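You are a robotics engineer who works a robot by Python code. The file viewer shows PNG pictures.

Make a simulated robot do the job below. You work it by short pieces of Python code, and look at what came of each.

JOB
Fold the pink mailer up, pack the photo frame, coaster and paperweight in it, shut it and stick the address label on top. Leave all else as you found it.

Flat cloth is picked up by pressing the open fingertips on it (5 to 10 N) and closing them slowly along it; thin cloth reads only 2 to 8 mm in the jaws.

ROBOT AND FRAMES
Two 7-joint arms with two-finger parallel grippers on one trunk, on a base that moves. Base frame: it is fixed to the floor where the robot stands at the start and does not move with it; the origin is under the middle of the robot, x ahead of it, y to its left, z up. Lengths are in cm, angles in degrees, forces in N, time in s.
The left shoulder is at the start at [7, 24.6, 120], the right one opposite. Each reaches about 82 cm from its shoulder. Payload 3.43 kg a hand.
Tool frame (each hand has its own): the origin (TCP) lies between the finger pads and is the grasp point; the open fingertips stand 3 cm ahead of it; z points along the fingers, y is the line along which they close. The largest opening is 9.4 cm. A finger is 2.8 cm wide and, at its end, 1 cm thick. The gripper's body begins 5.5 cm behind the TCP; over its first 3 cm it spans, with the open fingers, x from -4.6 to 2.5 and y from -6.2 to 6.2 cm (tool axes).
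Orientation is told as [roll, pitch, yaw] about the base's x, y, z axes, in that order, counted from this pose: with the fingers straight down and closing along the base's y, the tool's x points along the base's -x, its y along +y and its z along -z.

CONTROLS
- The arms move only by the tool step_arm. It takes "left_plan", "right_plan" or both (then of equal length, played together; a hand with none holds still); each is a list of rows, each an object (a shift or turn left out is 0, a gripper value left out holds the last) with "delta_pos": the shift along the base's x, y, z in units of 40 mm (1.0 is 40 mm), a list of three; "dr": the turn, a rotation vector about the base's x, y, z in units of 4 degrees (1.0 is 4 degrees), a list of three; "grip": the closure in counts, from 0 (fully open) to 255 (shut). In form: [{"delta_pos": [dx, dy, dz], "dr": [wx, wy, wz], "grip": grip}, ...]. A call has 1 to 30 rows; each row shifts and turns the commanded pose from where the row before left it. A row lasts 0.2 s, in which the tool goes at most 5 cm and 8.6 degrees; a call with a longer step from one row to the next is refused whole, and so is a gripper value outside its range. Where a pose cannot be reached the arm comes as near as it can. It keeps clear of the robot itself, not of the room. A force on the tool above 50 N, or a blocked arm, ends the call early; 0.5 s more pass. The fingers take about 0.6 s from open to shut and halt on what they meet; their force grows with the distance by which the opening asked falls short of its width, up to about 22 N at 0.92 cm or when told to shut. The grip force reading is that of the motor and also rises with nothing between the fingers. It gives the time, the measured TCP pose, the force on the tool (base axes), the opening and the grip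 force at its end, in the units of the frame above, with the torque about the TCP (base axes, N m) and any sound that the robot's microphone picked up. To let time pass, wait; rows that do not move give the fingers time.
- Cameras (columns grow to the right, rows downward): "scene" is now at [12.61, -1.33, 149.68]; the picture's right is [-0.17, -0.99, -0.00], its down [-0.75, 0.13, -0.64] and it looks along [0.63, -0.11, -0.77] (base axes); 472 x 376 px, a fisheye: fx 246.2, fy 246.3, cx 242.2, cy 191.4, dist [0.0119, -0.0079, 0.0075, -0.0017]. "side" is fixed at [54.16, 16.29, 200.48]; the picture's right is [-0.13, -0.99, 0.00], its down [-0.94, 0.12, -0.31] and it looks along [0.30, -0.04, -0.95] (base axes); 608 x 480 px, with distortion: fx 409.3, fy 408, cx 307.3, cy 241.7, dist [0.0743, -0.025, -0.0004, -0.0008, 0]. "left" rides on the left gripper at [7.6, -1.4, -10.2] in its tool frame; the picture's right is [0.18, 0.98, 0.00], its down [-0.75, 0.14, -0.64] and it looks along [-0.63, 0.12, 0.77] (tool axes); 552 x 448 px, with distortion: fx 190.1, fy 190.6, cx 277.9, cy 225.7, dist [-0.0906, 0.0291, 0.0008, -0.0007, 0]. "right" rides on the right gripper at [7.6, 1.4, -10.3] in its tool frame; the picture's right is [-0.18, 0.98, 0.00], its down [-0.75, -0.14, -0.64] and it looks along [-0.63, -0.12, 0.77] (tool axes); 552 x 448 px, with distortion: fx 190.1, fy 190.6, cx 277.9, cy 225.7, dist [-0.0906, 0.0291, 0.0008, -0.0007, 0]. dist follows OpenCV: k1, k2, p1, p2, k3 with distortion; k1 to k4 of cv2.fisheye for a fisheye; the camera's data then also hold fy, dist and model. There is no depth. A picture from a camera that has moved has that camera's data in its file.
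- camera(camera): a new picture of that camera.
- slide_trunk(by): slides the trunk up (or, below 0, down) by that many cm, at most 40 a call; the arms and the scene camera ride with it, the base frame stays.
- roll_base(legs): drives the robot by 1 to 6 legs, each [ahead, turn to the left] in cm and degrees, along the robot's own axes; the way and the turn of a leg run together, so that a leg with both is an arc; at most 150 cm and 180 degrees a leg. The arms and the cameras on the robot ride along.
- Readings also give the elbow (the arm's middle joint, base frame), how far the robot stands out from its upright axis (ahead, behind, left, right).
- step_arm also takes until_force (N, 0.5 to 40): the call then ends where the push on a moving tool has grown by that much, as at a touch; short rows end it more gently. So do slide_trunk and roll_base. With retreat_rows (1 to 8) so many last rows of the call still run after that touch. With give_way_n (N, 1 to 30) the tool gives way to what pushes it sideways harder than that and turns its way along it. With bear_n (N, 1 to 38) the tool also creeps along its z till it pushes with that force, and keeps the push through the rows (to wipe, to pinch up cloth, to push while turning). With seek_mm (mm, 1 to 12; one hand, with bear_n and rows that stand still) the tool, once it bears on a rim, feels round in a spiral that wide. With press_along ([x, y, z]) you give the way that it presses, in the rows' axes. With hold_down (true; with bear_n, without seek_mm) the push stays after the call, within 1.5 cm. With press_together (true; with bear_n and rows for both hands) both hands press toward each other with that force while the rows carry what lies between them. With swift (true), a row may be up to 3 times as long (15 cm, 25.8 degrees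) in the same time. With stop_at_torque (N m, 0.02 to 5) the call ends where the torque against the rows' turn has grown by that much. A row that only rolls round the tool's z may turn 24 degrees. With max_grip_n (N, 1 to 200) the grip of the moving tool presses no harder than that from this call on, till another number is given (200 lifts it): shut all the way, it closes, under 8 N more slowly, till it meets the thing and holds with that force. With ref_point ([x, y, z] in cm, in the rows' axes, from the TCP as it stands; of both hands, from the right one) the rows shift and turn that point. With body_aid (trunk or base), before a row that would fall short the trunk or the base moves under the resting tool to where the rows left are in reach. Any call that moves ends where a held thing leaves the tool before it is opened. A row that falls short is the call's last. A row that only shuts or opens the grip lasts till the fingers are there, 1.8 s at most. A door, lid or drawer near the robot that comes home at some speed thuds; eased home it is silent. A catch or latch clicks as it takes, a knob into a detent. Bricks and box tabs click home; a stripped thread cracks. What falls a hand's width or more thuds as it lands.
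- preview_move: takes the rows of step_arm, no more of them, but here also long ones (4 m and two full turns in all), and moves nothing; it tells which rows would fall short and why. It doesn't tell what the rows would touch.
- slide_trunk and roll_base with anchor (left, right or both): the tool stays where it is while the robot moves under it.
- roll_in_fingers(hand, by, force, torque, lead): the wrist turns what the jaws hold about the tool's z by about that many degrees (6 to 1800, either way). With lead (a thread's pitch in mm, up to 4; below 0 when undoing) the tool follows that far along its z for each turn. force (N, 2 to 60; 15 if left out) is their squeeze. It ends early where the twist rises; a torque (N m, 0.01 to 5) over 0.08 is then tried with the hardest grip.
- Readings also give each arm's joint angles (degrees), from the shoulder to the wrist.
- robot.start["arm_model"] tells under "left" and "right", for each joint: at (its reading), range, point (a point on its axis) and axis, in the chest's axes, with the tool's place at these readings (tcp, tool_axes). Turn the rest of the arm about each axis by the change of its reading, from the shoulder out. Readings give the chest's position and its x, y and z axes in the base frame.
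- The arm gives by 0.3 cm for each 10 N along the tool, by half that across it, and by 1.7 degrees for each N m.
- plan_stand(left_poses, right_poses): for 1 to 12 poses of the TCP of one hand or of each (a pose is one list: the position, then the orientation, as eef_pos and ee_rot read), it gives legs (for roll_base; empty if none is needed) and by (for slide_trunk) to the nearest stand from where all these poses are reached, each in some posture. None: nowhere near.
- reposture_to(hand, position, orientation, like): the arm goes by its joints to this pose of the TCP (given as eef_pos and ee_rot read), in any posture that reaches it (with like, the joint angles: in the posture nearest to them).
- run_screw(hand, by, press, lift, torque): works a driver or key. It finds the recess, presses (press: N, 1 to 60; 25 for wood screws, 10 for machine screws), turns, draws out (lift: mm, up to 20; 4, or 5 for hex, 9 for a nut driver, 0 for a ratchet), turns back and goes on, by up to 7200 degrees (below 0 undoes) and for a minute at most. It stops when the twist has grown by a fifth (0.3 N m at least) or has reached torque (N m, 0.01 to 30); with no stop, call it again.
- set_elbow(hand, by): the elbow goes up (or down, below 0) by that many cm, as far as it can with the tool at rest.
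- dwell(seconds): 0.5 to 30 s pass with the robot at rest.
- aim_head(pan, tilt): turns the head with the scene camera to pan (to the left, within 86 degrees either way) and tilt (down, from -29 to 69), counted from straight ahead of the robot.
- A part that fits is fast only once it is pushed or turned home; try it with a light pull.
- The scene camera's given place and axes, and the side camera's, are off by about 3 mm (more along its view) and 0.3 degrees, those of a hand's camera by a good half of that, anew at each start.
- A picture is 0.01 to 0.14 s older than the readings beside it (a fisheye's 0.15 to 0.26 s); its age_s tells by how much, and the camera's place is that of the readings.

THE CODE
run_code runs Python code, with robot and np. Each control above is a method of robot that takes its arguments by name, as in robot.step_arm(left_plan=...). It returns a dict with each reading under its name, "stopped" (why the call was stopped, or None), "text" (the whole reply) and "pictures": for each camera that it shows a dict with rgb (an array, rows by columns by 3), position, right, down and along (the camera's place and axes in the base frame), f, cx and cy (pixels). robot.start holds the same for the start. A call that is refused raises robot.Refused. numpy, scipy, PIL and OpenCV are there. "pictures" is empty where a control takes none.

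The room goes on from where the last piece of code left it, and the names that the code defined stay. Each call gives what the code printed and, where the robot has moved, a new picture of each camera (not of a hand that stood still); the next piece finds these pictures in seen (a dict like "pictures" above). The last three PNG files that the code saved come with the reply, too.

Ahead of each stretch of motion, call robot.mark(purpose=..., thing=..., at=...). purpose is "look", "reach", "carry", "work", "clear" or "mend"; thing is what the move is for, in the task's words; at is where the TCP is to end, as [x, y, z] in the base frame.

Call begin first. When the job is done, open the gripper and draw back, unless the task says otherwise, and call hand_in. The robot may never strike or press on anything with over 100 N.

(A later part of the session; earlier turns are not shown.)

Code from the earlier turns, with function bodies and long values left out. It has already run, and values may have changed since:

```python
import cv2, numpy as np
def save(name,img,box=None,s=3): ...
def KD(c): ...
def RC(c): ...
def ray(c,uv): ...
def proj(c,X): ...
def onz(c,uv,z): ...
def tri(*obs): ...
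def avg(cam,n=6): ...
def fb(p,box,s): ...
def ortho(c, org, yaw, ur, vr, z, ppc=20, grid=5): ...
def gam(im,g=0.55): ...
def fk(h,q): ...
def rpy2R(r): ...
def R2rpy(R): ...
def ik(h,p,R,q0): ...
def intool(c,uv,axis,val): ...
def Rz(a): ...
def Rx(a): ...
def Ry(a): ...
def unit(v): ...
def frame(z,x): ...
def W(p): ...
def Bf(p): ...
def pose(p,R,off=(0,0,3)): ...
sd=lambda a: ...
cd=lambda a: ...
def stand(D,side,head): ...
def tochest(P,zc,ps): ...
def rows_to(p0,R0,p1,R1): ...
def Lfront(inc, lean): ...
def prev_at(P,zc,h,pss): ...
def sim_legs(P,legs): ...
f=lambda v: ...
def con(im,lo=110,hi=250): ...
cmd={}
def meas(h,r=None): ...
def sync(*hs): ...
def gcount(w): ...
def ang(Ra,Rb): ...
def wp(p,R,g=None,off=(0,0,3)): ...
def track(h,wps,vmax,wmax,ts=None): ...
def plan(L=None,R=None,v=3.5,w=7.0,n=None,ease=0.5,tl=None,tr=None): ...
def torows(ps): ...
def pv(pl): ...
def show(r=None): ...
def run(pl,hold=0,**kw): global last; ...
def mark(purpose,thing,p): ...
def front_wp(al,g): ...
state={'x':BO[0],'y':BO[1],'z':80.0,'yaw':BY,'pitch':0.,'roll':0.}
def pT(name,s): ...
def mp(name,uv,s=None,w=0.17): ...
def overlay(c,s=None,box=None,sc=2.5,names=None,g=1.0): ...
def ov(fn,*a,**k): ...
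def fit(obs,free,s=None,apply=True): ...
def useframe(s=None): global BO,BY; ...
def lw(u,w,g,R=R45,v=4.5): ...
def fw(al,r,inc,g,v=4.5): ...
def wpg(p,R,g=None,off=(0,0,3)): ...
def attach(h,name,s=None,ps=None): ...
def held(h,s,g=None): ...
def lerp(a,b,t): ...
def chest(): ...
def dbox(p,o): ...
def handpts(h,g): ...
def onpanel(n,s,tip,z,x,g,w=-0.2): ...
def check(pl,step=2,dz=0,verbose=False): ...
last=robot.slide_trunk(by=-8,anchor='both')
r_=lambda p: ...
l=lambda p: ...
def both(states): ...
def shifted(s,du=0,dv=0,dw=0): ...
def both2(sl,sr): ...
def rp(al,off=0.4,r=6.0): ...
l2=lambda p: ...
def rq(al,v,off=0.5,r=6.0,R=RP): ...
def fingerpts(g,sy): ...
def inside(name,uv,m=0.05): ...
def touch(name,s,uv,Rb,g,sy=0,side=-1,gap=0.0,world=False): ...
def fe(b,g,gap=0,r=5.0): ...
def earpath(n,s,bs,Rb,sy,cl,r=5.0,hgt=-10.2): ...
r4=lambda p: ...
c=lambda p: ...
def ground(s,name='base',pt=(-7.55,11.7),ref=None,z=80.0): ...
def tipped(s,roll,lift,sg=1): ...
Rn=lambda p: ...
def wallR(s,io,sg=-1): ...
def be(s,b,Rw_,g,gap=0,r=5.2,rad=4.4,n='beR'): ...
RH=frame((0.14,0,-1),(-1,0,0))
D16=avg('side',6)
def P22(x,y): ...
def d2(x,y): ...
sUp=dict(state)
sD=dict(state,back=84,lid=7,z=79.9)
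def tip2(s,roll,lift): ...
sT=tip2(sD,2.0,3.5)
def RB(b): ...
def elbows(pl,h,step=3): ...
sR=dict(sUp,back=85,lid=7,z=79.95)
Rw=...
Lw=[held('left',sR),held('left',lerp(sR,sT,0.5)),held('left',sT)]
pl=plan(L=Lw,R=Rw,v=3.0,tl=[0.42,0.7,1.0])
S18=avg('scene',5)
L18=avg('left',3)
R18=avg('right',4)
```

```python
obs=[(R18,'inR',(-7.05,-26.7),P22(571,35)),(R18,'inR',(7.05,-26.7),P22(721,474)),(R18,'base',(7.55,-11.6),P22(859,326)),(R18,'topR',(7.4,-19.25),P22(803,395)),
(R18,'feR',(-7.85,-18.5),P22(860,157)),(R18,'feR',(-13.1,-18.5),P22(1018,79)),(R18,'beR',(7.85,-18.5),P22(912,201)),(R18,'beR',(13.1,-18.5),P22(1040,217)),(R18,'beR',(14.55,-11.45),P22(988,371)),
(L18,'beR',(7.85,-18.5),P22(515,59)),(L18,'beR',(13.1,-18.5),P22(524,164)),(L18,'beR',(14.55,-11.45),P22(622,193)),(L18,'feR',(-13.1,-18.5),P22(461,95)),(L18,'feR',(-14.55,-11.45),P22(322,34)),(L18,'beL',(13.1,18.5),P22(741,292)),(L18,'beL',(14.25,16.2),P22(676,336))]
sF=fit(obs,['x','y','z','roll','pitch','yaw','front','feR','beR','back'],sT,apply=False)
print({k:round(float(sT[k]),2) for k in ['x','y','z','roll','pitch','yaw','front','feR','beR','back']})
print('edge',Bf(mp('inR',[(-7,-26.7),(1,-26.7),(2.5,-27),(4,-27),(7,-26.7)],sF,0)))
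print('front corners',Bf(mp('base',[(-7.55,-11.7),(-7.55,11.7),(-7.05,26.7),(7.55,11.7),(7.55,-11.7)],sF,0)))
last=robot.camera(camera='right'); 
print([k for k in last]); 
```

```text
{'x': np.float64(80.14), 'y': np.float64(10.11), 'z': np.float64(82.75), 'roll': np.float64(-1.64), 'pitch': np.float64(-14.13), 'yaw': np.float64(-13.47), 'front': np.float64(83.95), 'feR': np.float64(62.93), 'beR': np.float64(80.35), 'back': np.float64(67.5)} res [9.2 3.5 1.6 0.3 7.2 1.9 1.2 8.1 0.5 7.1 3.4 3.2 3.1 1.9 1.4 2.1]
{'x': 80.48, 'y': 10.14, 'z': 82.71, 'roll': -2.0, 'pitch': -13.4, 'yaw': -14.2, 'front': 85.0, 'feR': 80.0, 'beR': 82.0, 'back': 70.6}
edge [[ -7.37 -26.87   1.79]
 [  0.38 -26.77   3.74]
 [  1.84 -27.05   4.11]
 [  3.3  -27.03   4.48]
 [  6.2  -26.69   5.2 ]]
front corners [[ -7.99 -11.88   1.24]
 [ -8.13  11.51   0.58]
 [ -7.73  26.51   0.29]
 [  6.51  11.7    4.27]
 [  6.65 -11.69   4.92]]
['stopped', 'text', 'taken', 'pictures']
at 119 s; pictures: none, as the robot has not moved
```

```python
last=robot.dwell(seconds=0.5); show()
sD=dict(sD,z=79.72)
sD2=dict(sD,x=sD['x']-0.35,y=sD['y']+0.05,yaw=-13.8,z=80.03,back=81,lid=10,feR=77,front=84)
sF.update(feR=77)
u0=2.5
def sideR(s,th,top,inn,vv,beta,g,u=None,gap=0.0):
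    s=dict(s,outR=th,topR=top,inR=inn); return touch('inR',s,(u0 if u is None else u,-vv),RB(beta),g,1,gap=gap)
sync()
Rw=[wp((2.4,-28.3,1.7),RB(45),0.3),sideR(sF,0,0,0,25.5,45,0.3,gap=0.25),sideR(lerp(sF,sD2,0.5),12,0,0,25.25,45,0.3),sideR(sD2,27,0,0,25.05,45,0.3),sideR(sD2,38,0,0,24.95,45,0.3),sideR(sD2,50,0,0,24.9,45,0.3)]
for w in Rw: print(Bf(w[0]+3*w[1][:,2]))
Lw=[(*cmd['left'],None),held('left',lerp(sT,sD,0.5)),held('left',sD),held('left',sD)]
pl=plan(L=Lw,R=Rw,v=1.0,w=3,tl=[0.28,0.47,0.66,1],tr=[0.14,0.28,0.47,0.66,0.83,1],n=20)
check(pl)
mark('work','fold the right side wall of the mailer up',pl['right'][-1][0])
run(pl,hold=2)
s=dict(sD2,outR=50)
S19=avg('scene',5); L19=avg('left',3); R19=avg('right',4)
ov('a.png',R19,s,sc=2.2); ov('b.png',L19,s,sc=2.2); ov('c.png',S19,s,box=(100,130,350,300),sc=4.8)
```

```text
t 119.9 stopped: None []
  l tip [ 7.53  9.21 17.15] z [ 0.01 -1.    0.06] x [ 0.01 -0.06 -1.  ] F [ 0.32 -0.02  0.  ] T [0.14 0.07 0.01] w 0.66 gf 22.7 dev 0.30 0.6 q [  88.   56.   66.   88.   39.  -72. -102.]
  r tip [  2.51 -29.37   2.5 ] z [ 0.14  0.7  -0.7 ] x [-0.99  0.1  -0.09] F [-0.58 -0.56 -0.1 ] T [-0.    0.02  0.  ] w 0.37 gf 0.1 dev 0.52 0.4 q [ 71.  77.  88.  98. -32. -63.  18.]
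[  2.4 -28.3   1.7]
[  2.95 -26.45   1.7 ]
[  2.17 -26.04   2.99]
[  2.11 -24.74   4.68]
[  2.24 -23.23   7.12]
[  2.38 -21.2    9.29]
left ikerr 0.0 q [  84.   52.   66.   83.   40.  -73. -105.] q4 83.0 87.0 {'table': 2.2, 'tray': 5.1, 'coaster': 5.2}
right ikerr 0.0 q [ 79.  75.  90. 110. -42. -60.  38.] q4 98.0 110.0 {'table': 0.7, 'disp': 0.7}
t 124.5 stopped: None []
  l tip [ 8.01  8.98 13.1 ] z [ 0.03 -1.    0.03] x [ 0.01 -0.03 -1.  ] F [0.19 1.7  0.5 ] T [-0.06  0.07  0.02] w 0.66 gf 22.1 dev 0.17 0.5 q [  83.   52.   66.   83.   40.  -73. -106.]
  r tip [  2.55 -21.11   9.43] z [ 0.14  0.69 -0.71] x [-0.99  0.09 -0.1 ] F [ 0.05 -1.02  0.2 ] T [-0.01 -0.    0.  ] w 0.37 gf 0.0 dev 0.26 0.6 q [ 75.  74.  94. 110. -43. -61.  39.]
  >> left joints allow a turn about the tool's z of: [100.0, -290.0]
  >> right joints allow a turn about the tool's z of: [140.0, -220.0]
at 125 s; pictures: scene, right, left, side, a.png, b.png, c.png
```

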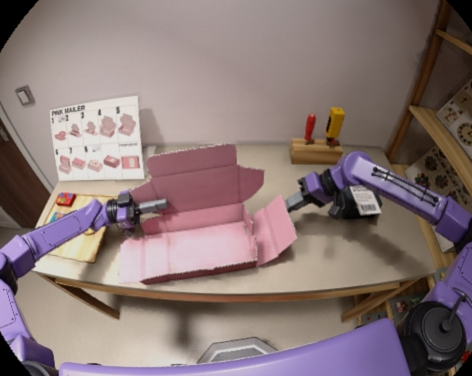

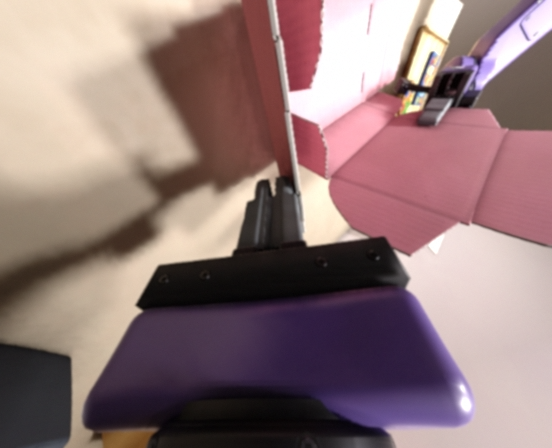

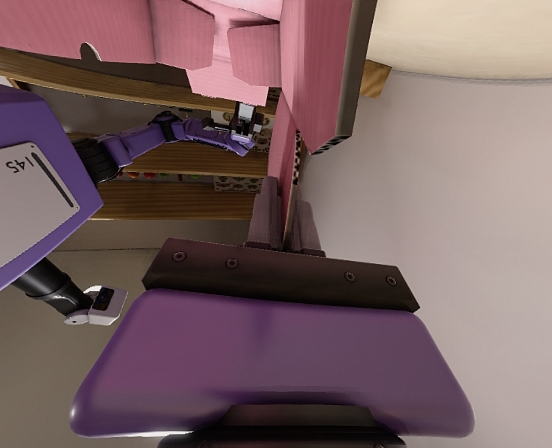

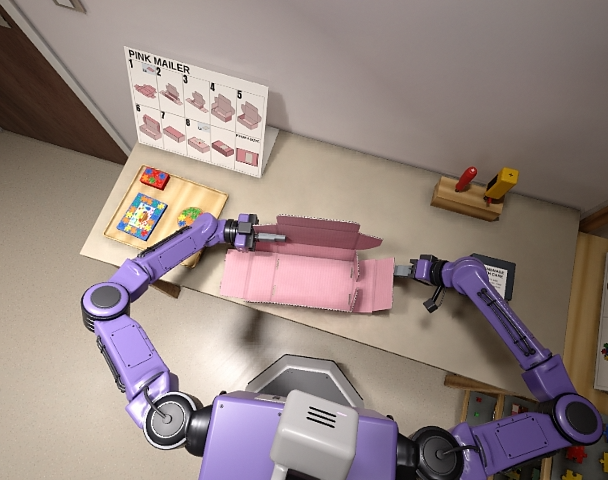

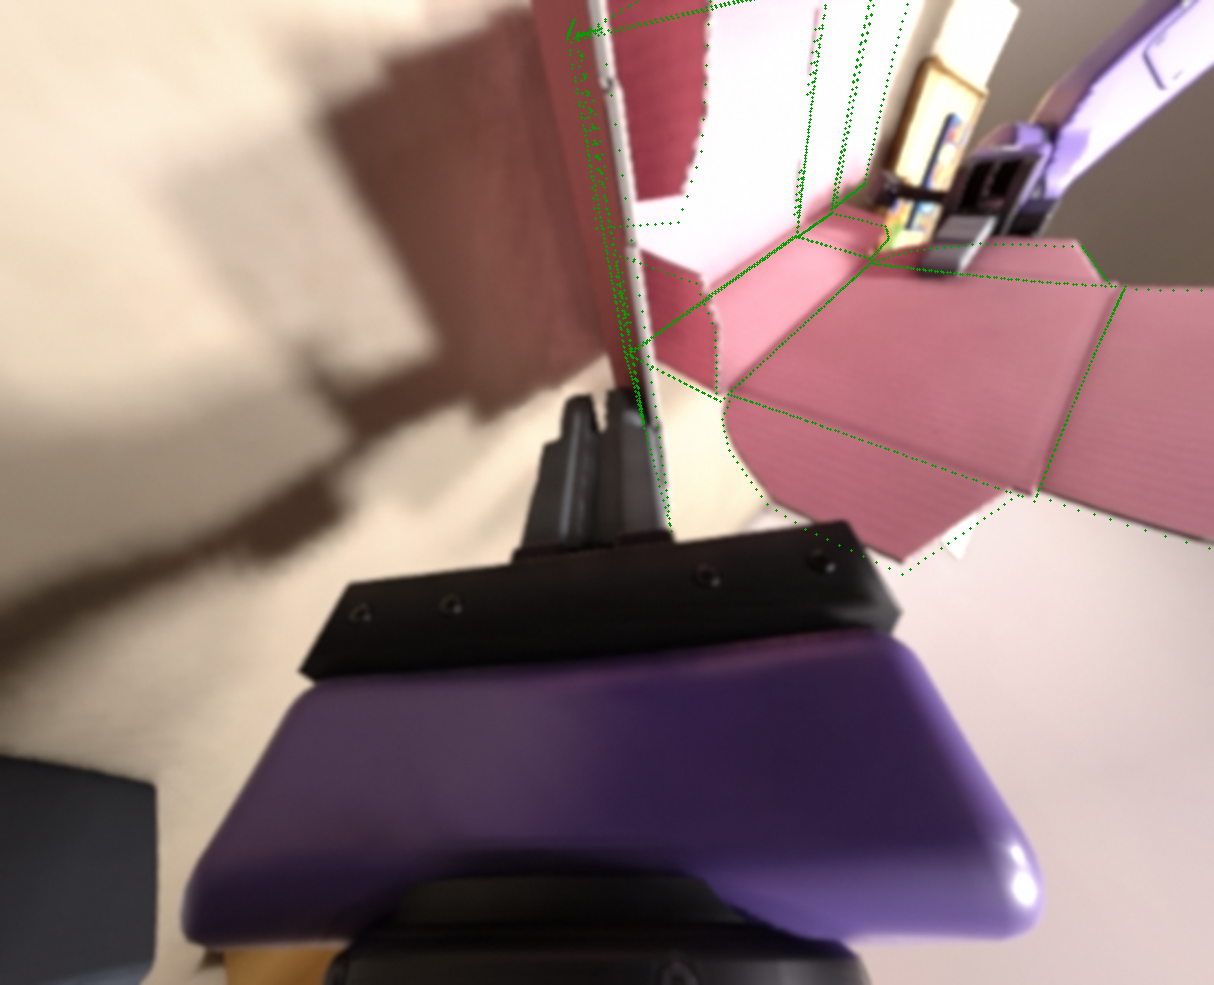

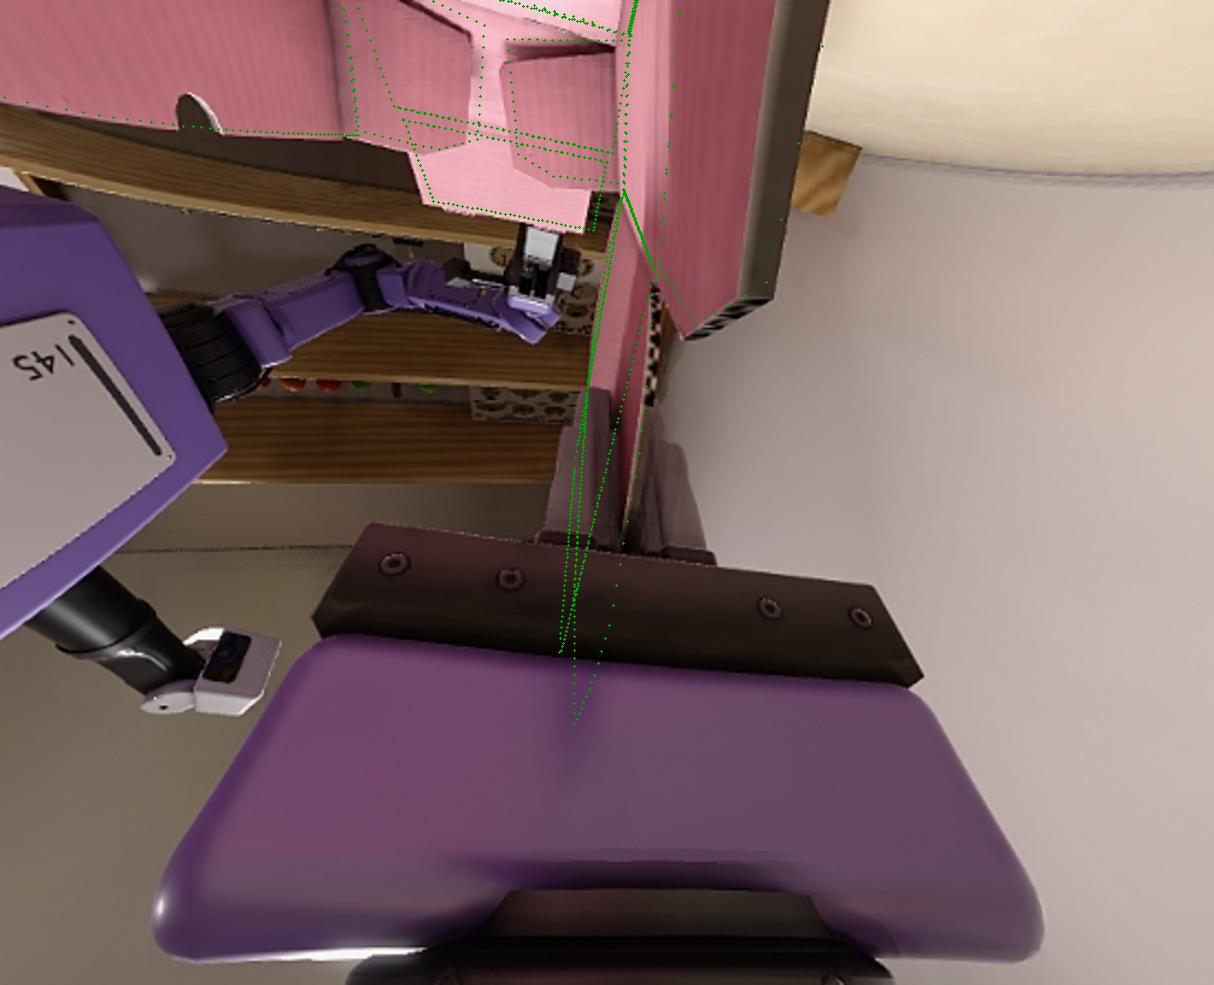

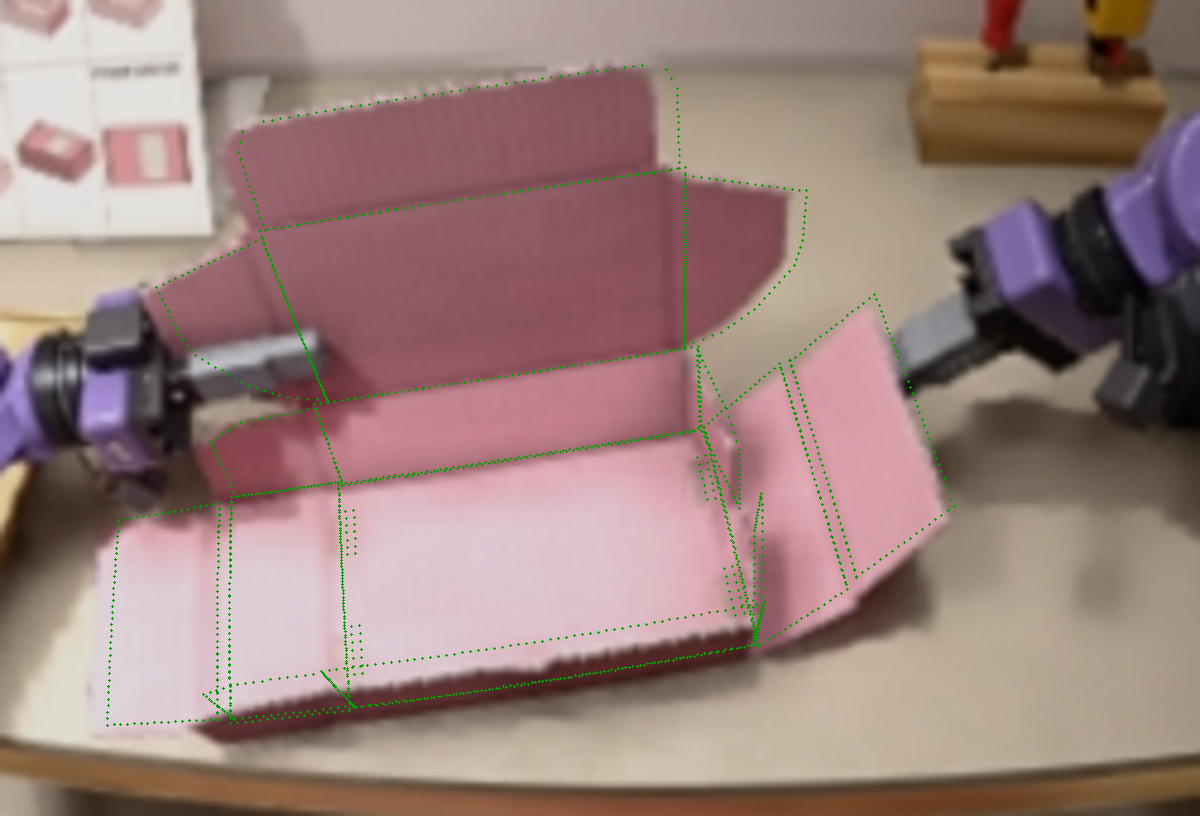

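```python
def c48(x,y): return (100+(x+.5)/4.8-.5,130+(y+.5)/4.8-.5)
obs=[(R19,'base',(7.55,11.6),P22(798,237)),(R19,'feR',(-13.1,-18.5),P22(686,196)),(R19,'beR',(13.1,-18.5),P22(700,274)),(R19,'beR',(14.55,-11.45),P22(718,396)),(R19,'lid',(29.75,-10.6),P22(1038,492)),(R19,'lid',(29.75,10.6),P22(1121,288)),(R19,'dustR',(26.9,-17),P22(903,562)),
(L19,'beR',(7.85,-18.5),P22(503,64)),(L19,'beR',(13.1,-18.5),P22(516,168)),(L19,'beR',(14.55,-11.45),P22(620,193)),(L19,'feR',(-13.1,-18.5),P22(466,143)),(L19,'feR',(-7.85,-18.5),P22(471,34)),(L19,'feR',(-14.55,-11.45),P22(343,137)),(L19,'beL',(13.1,18.5),P22(758,297)),(L19,'beL',(14.25,16.2),P22(685,339)),(L19,'inR',(-7.05,-26.7),P22(424,204)),(L19,'inR',(7.05,-26.7),P22(584,233)),(L19,'front',(-14.75,0),P22(203,130))]
s=dict(sD2,outR=47,topR=3,inR=3,front=78,feR=85)
sF=fit(obs,['x','y','yaw','roll','front','feR','beR','back','lid','outR','topR'],s,apply=False)
ov('a.png',R19,sF,sc=2.2); ov('c.png',S19,sF,box=(100,130,350,300),sc=4.8); ov('b.png',L19,sF,box=(60,0,400,180),sc=3.5)
```

```text
{'x': np.float64(80.3), 'y': np.float64(10.65), 'yaw': np.float64(-13.89), 'roll': np.float64(0.09), 'front': np.float64(82.09), 'feR': np.float64(75.89), 'beR': np.float64(79.41), 'back': np.float64(79.7), 'lid': np.float64(10.2), 'outR': np.float64(39.91), 'topR': np.float64(22.05)} res [ 3.1  3.1  2.   2.2  1.8  2.2  1.7 10.8  5.7  4.8  1.2  3.7  4.6  0.3  2.2  0.   1.8  4.2]
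at 125 s; pictures: a.png, c.png, b.png
```

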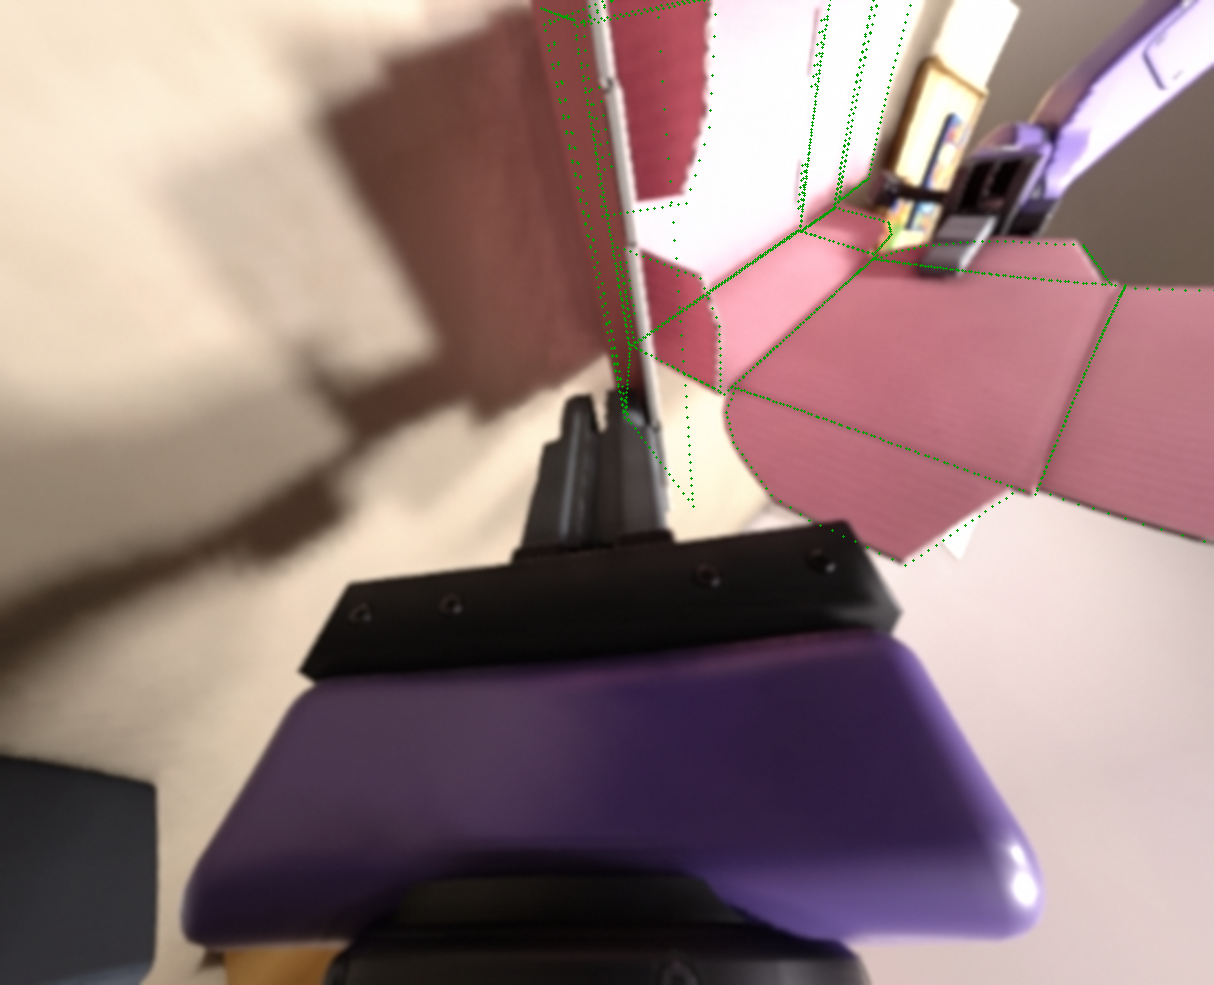

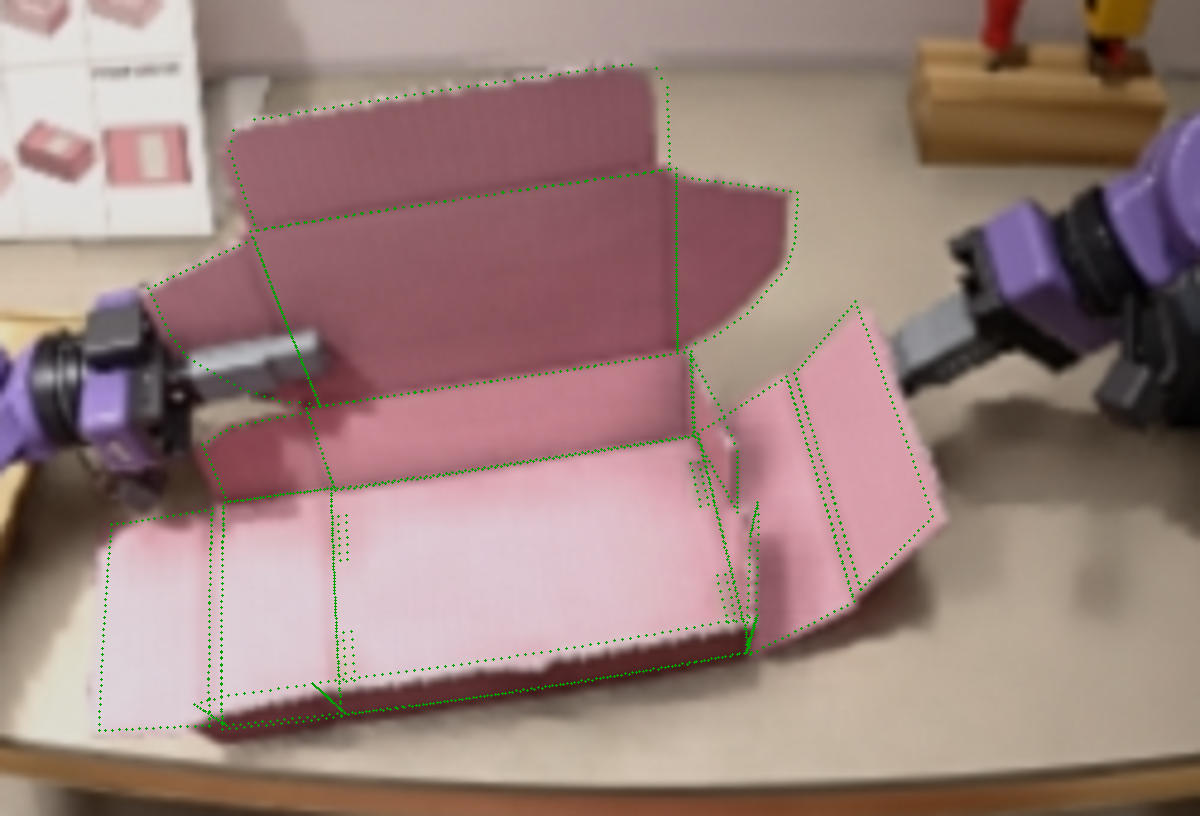

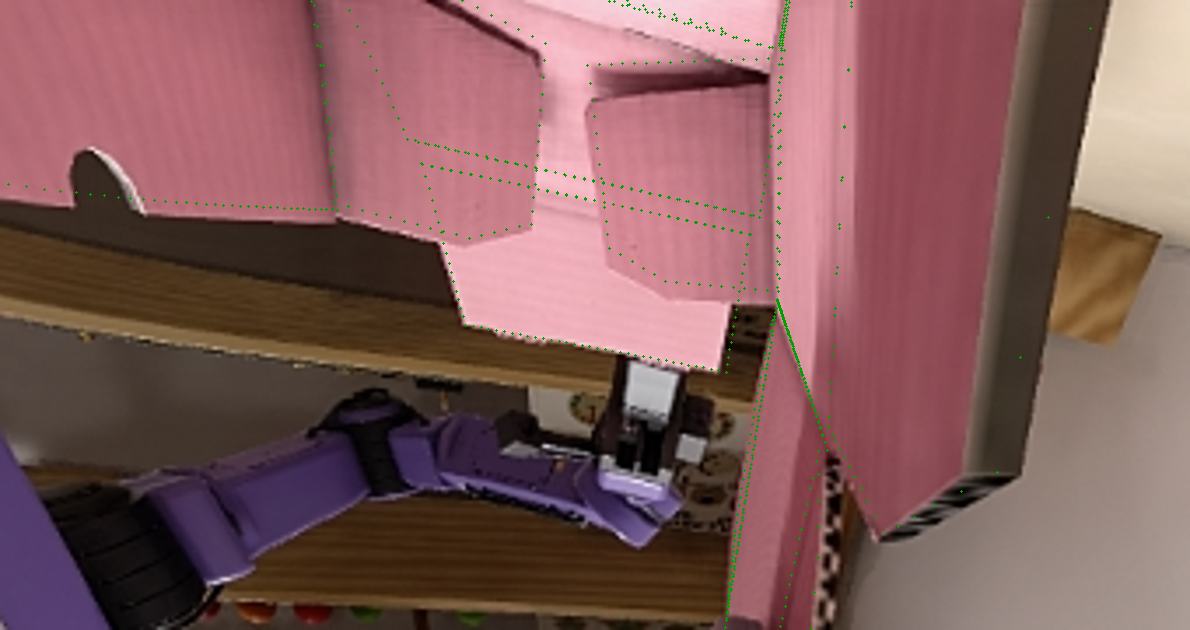

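```python
sF=fit(obs,['x','y','z','yaw','roll','front','feR','beR','back','lid','outR'],dict(s,topR=3,inR=2),apply=False)
state.update(sF); state.update(x=80.35,y=10.4,yaw=-13.9,z=80.03,roll=0,back=80,lid=10,front=80); useframe(); sB=dict(state)
sBl=dict(sB,z=80.3,roll=-0.8)
Rw=[sideR(sBl,61,2,1,25.2,45,0.3,2.9),sideR(sBl,75,2,1,25.1,45,0.6,2.7),sideR(sBl,89,3,2,25.0,45,2.0,2.5),sideR(lerp(sB,sBl,.5),91,15,10,24.9,43,4.0,2.3),sideR(sB,91,28,22,24.8,40,5.5,2.1)]
print('now',Bf(cmd['right'][0]+3*cmd['right'][1][:,2]))
for w in Rw: print(Bf(w[0]+3*w[1][:,2]))
pL=cmd['left'][0]+np.array([0,0,-0.25]); 
Lw=[(pL,cmd['left'][1],None)]*2
pl=plan(L=Lw,R=Rw,v=1.0,w=3,tl=[0.2,1])
check(pl)
mark('work','fold the right side wall up and roll its inner wall over',pl['right'][-1][0])
run(pl,hold=2)
s=dict(sB,outR=91,topR=28,inR=22,feR=90,beR=90)
S20=avg('scene',5); L20=avg('left',3); R20=avg('right',4)
ov('a.png',R20,s,sc=2.2); ov('b.png',L20,s,box=(60,0,400,180),sc=3.5); ov('c.png',S20,s,box=(100,130,350,300),sc=4.8)
```

```text
{'x': np.float64(80.07), 'y': np.float64(10.52), 'z': np.float64(80.24), 'yaw': np.float64(-14.13), 'roll': np.float64(-0.31), 'front': np.float64(83.05), 'feR': np.float64(74.69), 'beR': np.float64(76.46), 'back': np.float64(77.86), 'lid': np.float64(11.78), 'outR': np.float64(47.4)} res [3.5 1.9 5.1 2.1 3.3 1.8 5.6 4.6 1.9 2.9 0.9 1.2 1.9 0.7 3.  0.1 0.4 1.1]
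now [  2.88 -21.45   9.29]
[  3.14 -18.86  11.7 ]
[  3.09 -15.91  12.69]
[  3.02 -12.99  12.54]
[  2.92 -11.41  11.26]
[ 2.75 -9.85  9.5 ]
left ikerr 0.0 q [  83.   52.   66.   83.   40.  -73. -106.] q4 83.0 83.0 {'table': 2.0, 'tray': 4.9, 'coaster': 4.9}
right ikerr 0.0 q [ 81.  59.  90. 114. -63. -56.  64.] q4 110.0 115.0 {'table': 6.9}
t 128.0 stopped: None []
  l tip [ 8.63  8.68 12.87] z [ 0.02 -1.    0.02] x [ 0.01 -0.02 -1.  ] F [0.39 0.51 3.1 ] T [-0.01  0.07 -0.01] w 0.66 gf 22.0 dev 0.22 0.4 q [  85.   53.   65.   84.   40.  -72. -106.]
  r tip [ 3.02 -9.81  9.68] z [ 0.14  0.64 -0.76] x [-0.99  0.09 -0.11] F [-0.75  0.12  2.6 ] T [0.14 0.06 0.  ] w 5.55 gf 1.0 dev 0.32 0.1 q [ 84.  58.  88. 114. -61. -56.  64.]
  >> left joints allow a turn about the tool's z of: [100.0, -290.0]
  >> right joints allow a turn about the tool's z of: [210.0, -240.0]
at 128 s; pictures: scene, right, left, side, a.png, b.png, c.png
```

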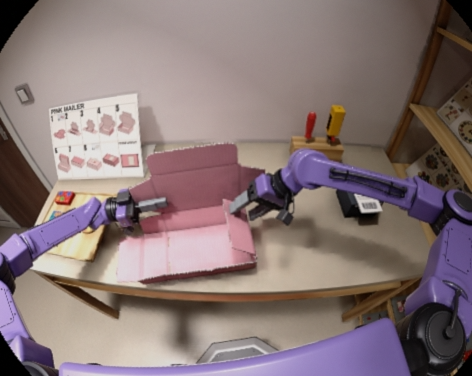

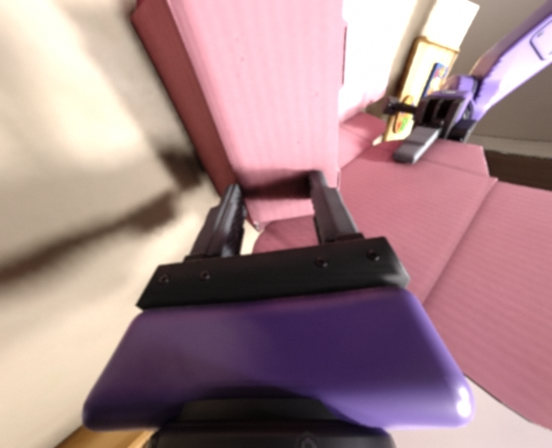

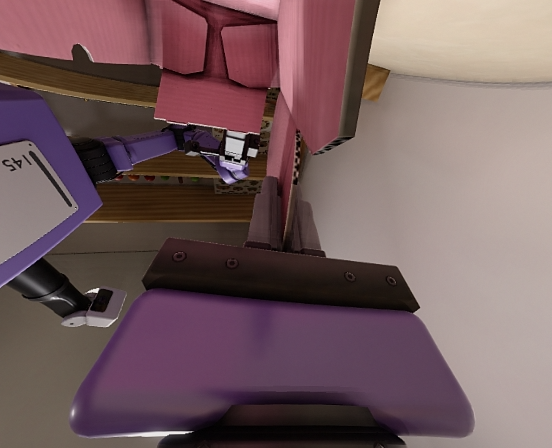

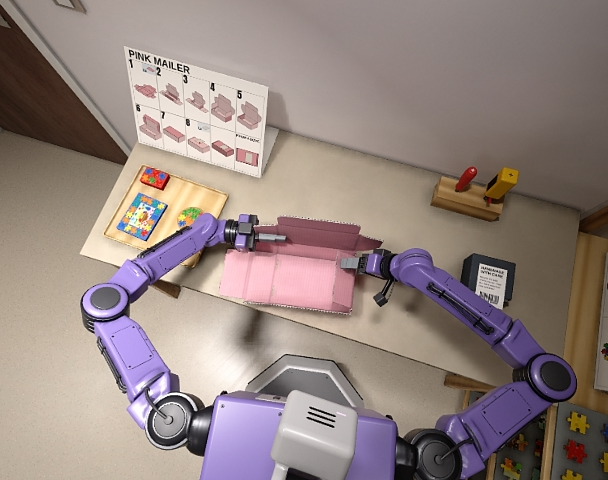

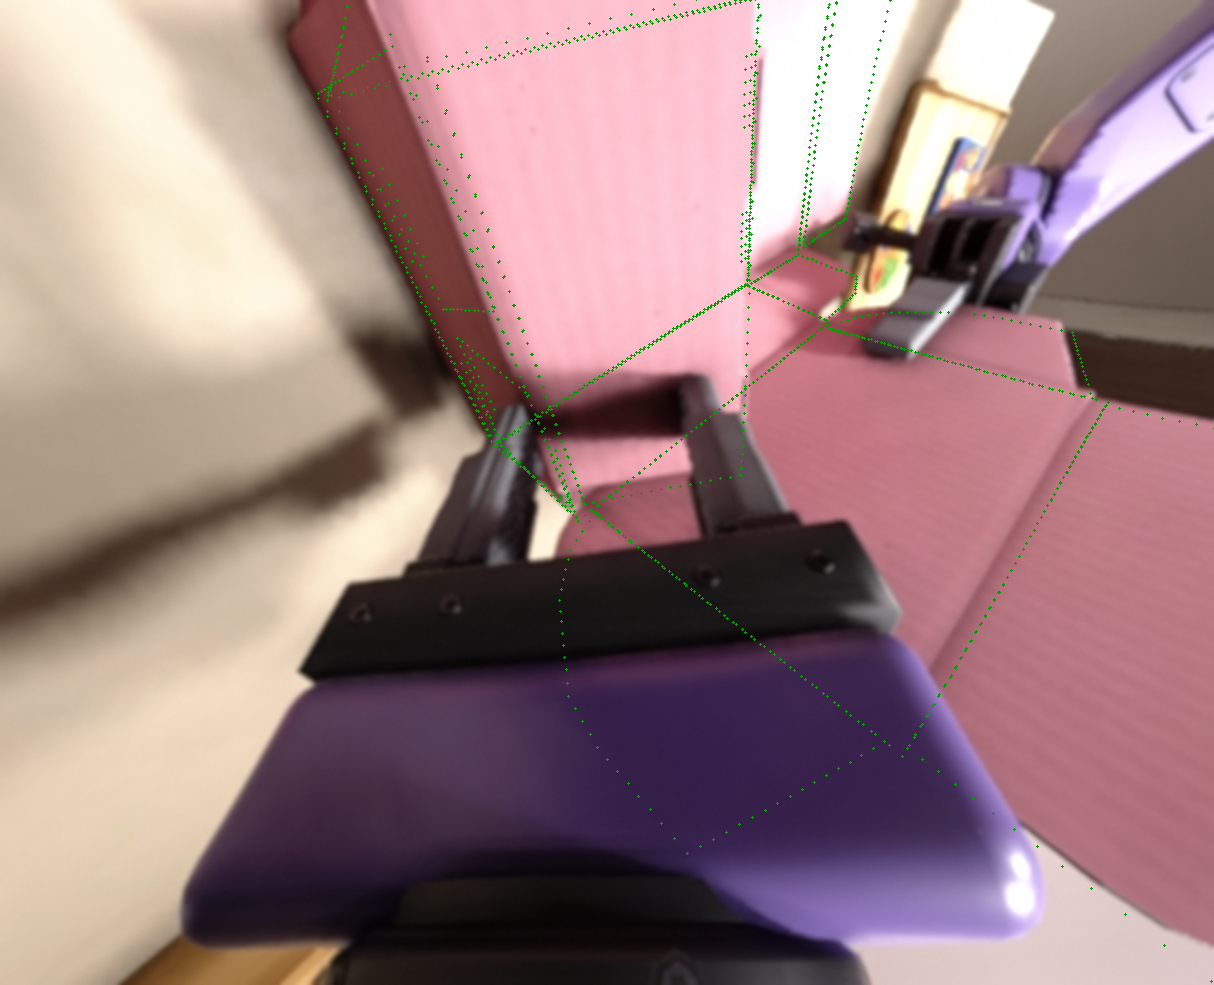

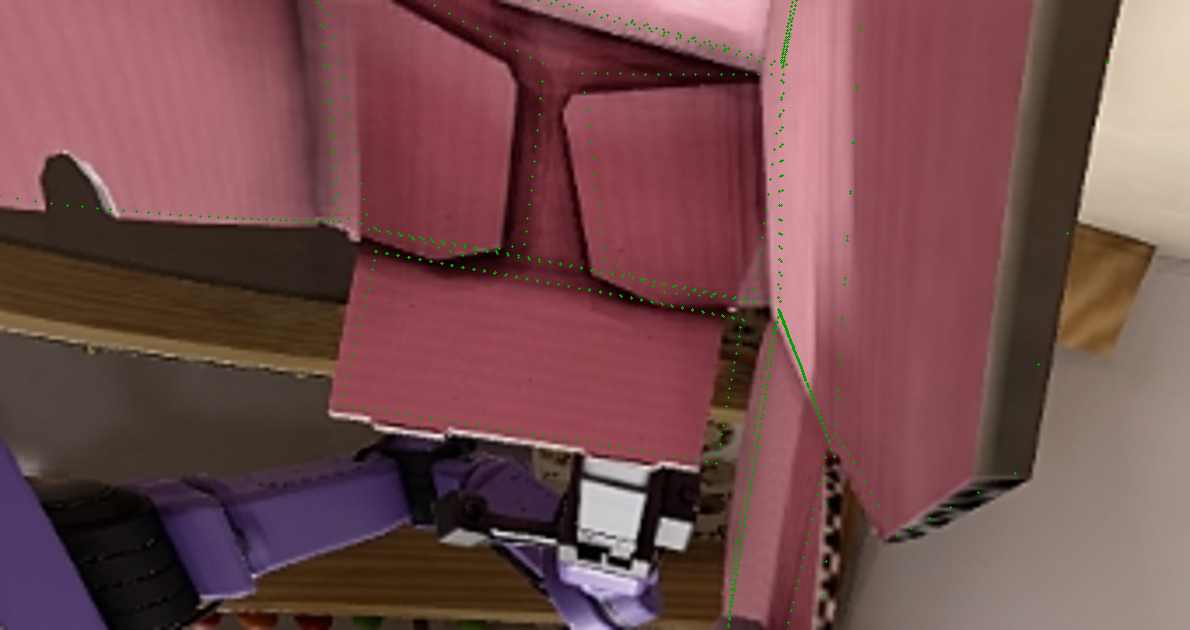

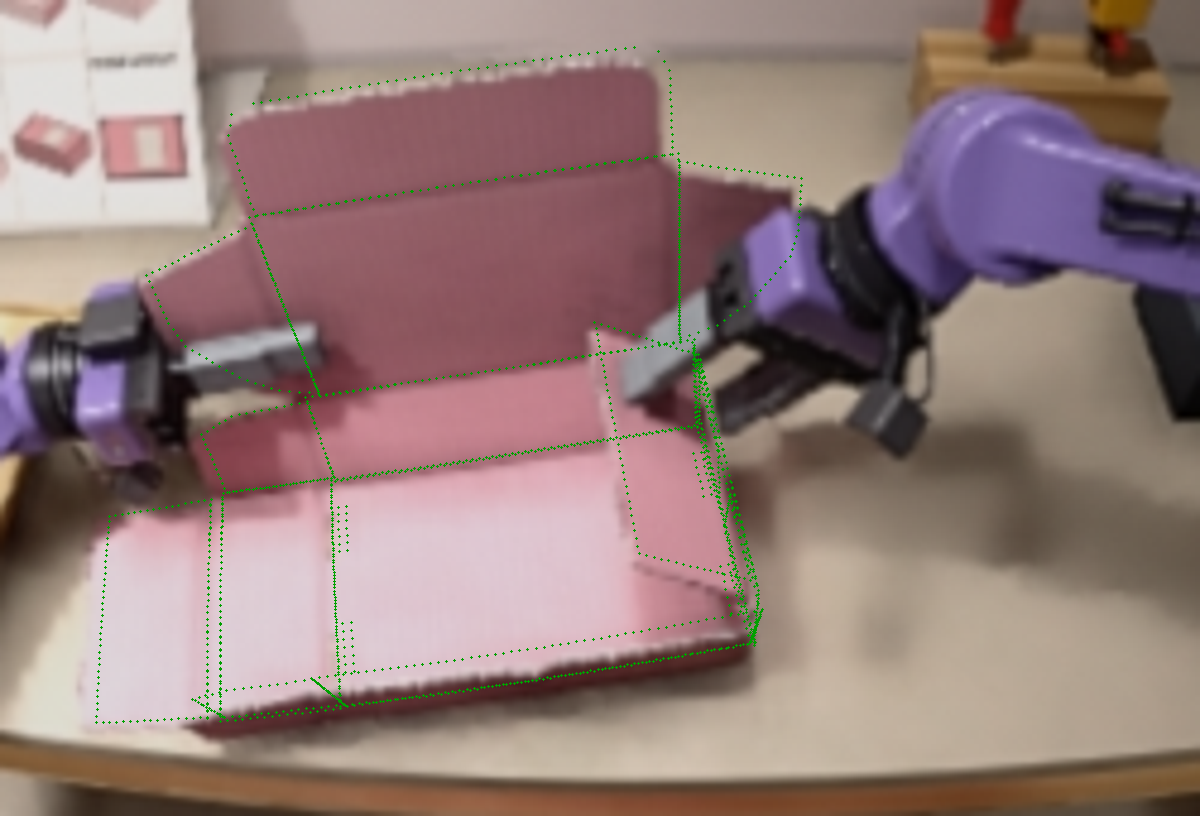

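```python
def l35(x,y): return (60+(x+.5)/3.5-.5,(y+.5)/3.5-.5)
def cs(c): return dict(c,cx=c['cx']-2.1,cy=c['cy']+0.3)
def cd(c): return dict(c,cx=c['cx']-3.0,cy=c['cy']+0.3)
obs=[(R20,'outR',(-7.65,-11.7),P22(290,42)),(R20,'outR',(7.65,-18.85),P22(566,505)),(R20,'lid',(29.75,10.6),P22(1093,398)),(R20,'inR',(-5.5,-27),P22(763,58)),(R20,'inR',(-2.4,-27),P22(755,184)),
(L20,'inR',(-7.05,-26.7),l35(331,413)),(L20,'inR',(7.05,-26.7),l35(697,466)),(L20,'inR',(-7.3,-19.65),l35(358,243)),(L20,'inR',(7.3,-19.65),l35(724,315)),(L20,'feR',(-7.85,-18.5),l35(515,70)),(L20,'feR',(-13.1,-18.5),l35(503,248)),(L20,'beR',(7.85,-18.5),l35(565,98)),(L20,'beR',(13.1,-18.5),l35(592,272)),(L20,'front',(-14.75,0),l35(82,212)),(L20,'front',(-14.75,-11.45),l35(315,224)),(L20,'beL',(13.1,18.5),l35(977,476)),(L20,'beL',(14.25,16.2),l35(880,540)),
(cs(S20),'inL',(-7.05,26.7),c48(84,728)),(cs(S20),'inL',(7.05,26.7),c48(97,520)),(cs(S20),'base',(-7.55,-11.7),c48(750,657)),(cs(S20),'base',(7.55,11.6),c48(322,481))]
s=dict(sB,outR=91,topR=28,inR=22,feR=90,beR=90)
sF=fit(obs,['x','y','z','roll','yaw','front','feR','beR','back','lid','outR','topR'],s,apply=False)
ov('a.png',R20,sF,sc=2.2); ov('b.png',L20,sF,box=(60,0,400,180),sc=3.5); ov('c.png',cs(S20),sF,box=(100,130,350,300),sc=4.8)
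```

```text
{'x': np.float64(79.63), 'y': np.float64(10.42), 'z': np.float64(80.23), 'roll': np.float64(-0.06), 'yaw': np.float64(-14.81), 'front': np.float64(79.79), 'feR': np.float64(90.39), 'beR': np.float64(86.44), 'back': np.float64(76.42), 'lid': np.float64(12.95), 'outR': np.float64(87.54), 'topR': np.float64(32.8)} res [ 3.6  4.2  7.7  8.7 11.2  4.   2.5  2.7  1.4  1.2  0.4  0.5  1.   0.5  0.2  0.6  2.   0.3  1.   0.3  1.3]
at 128 s; pictures: a.png, b.png, c.png
```

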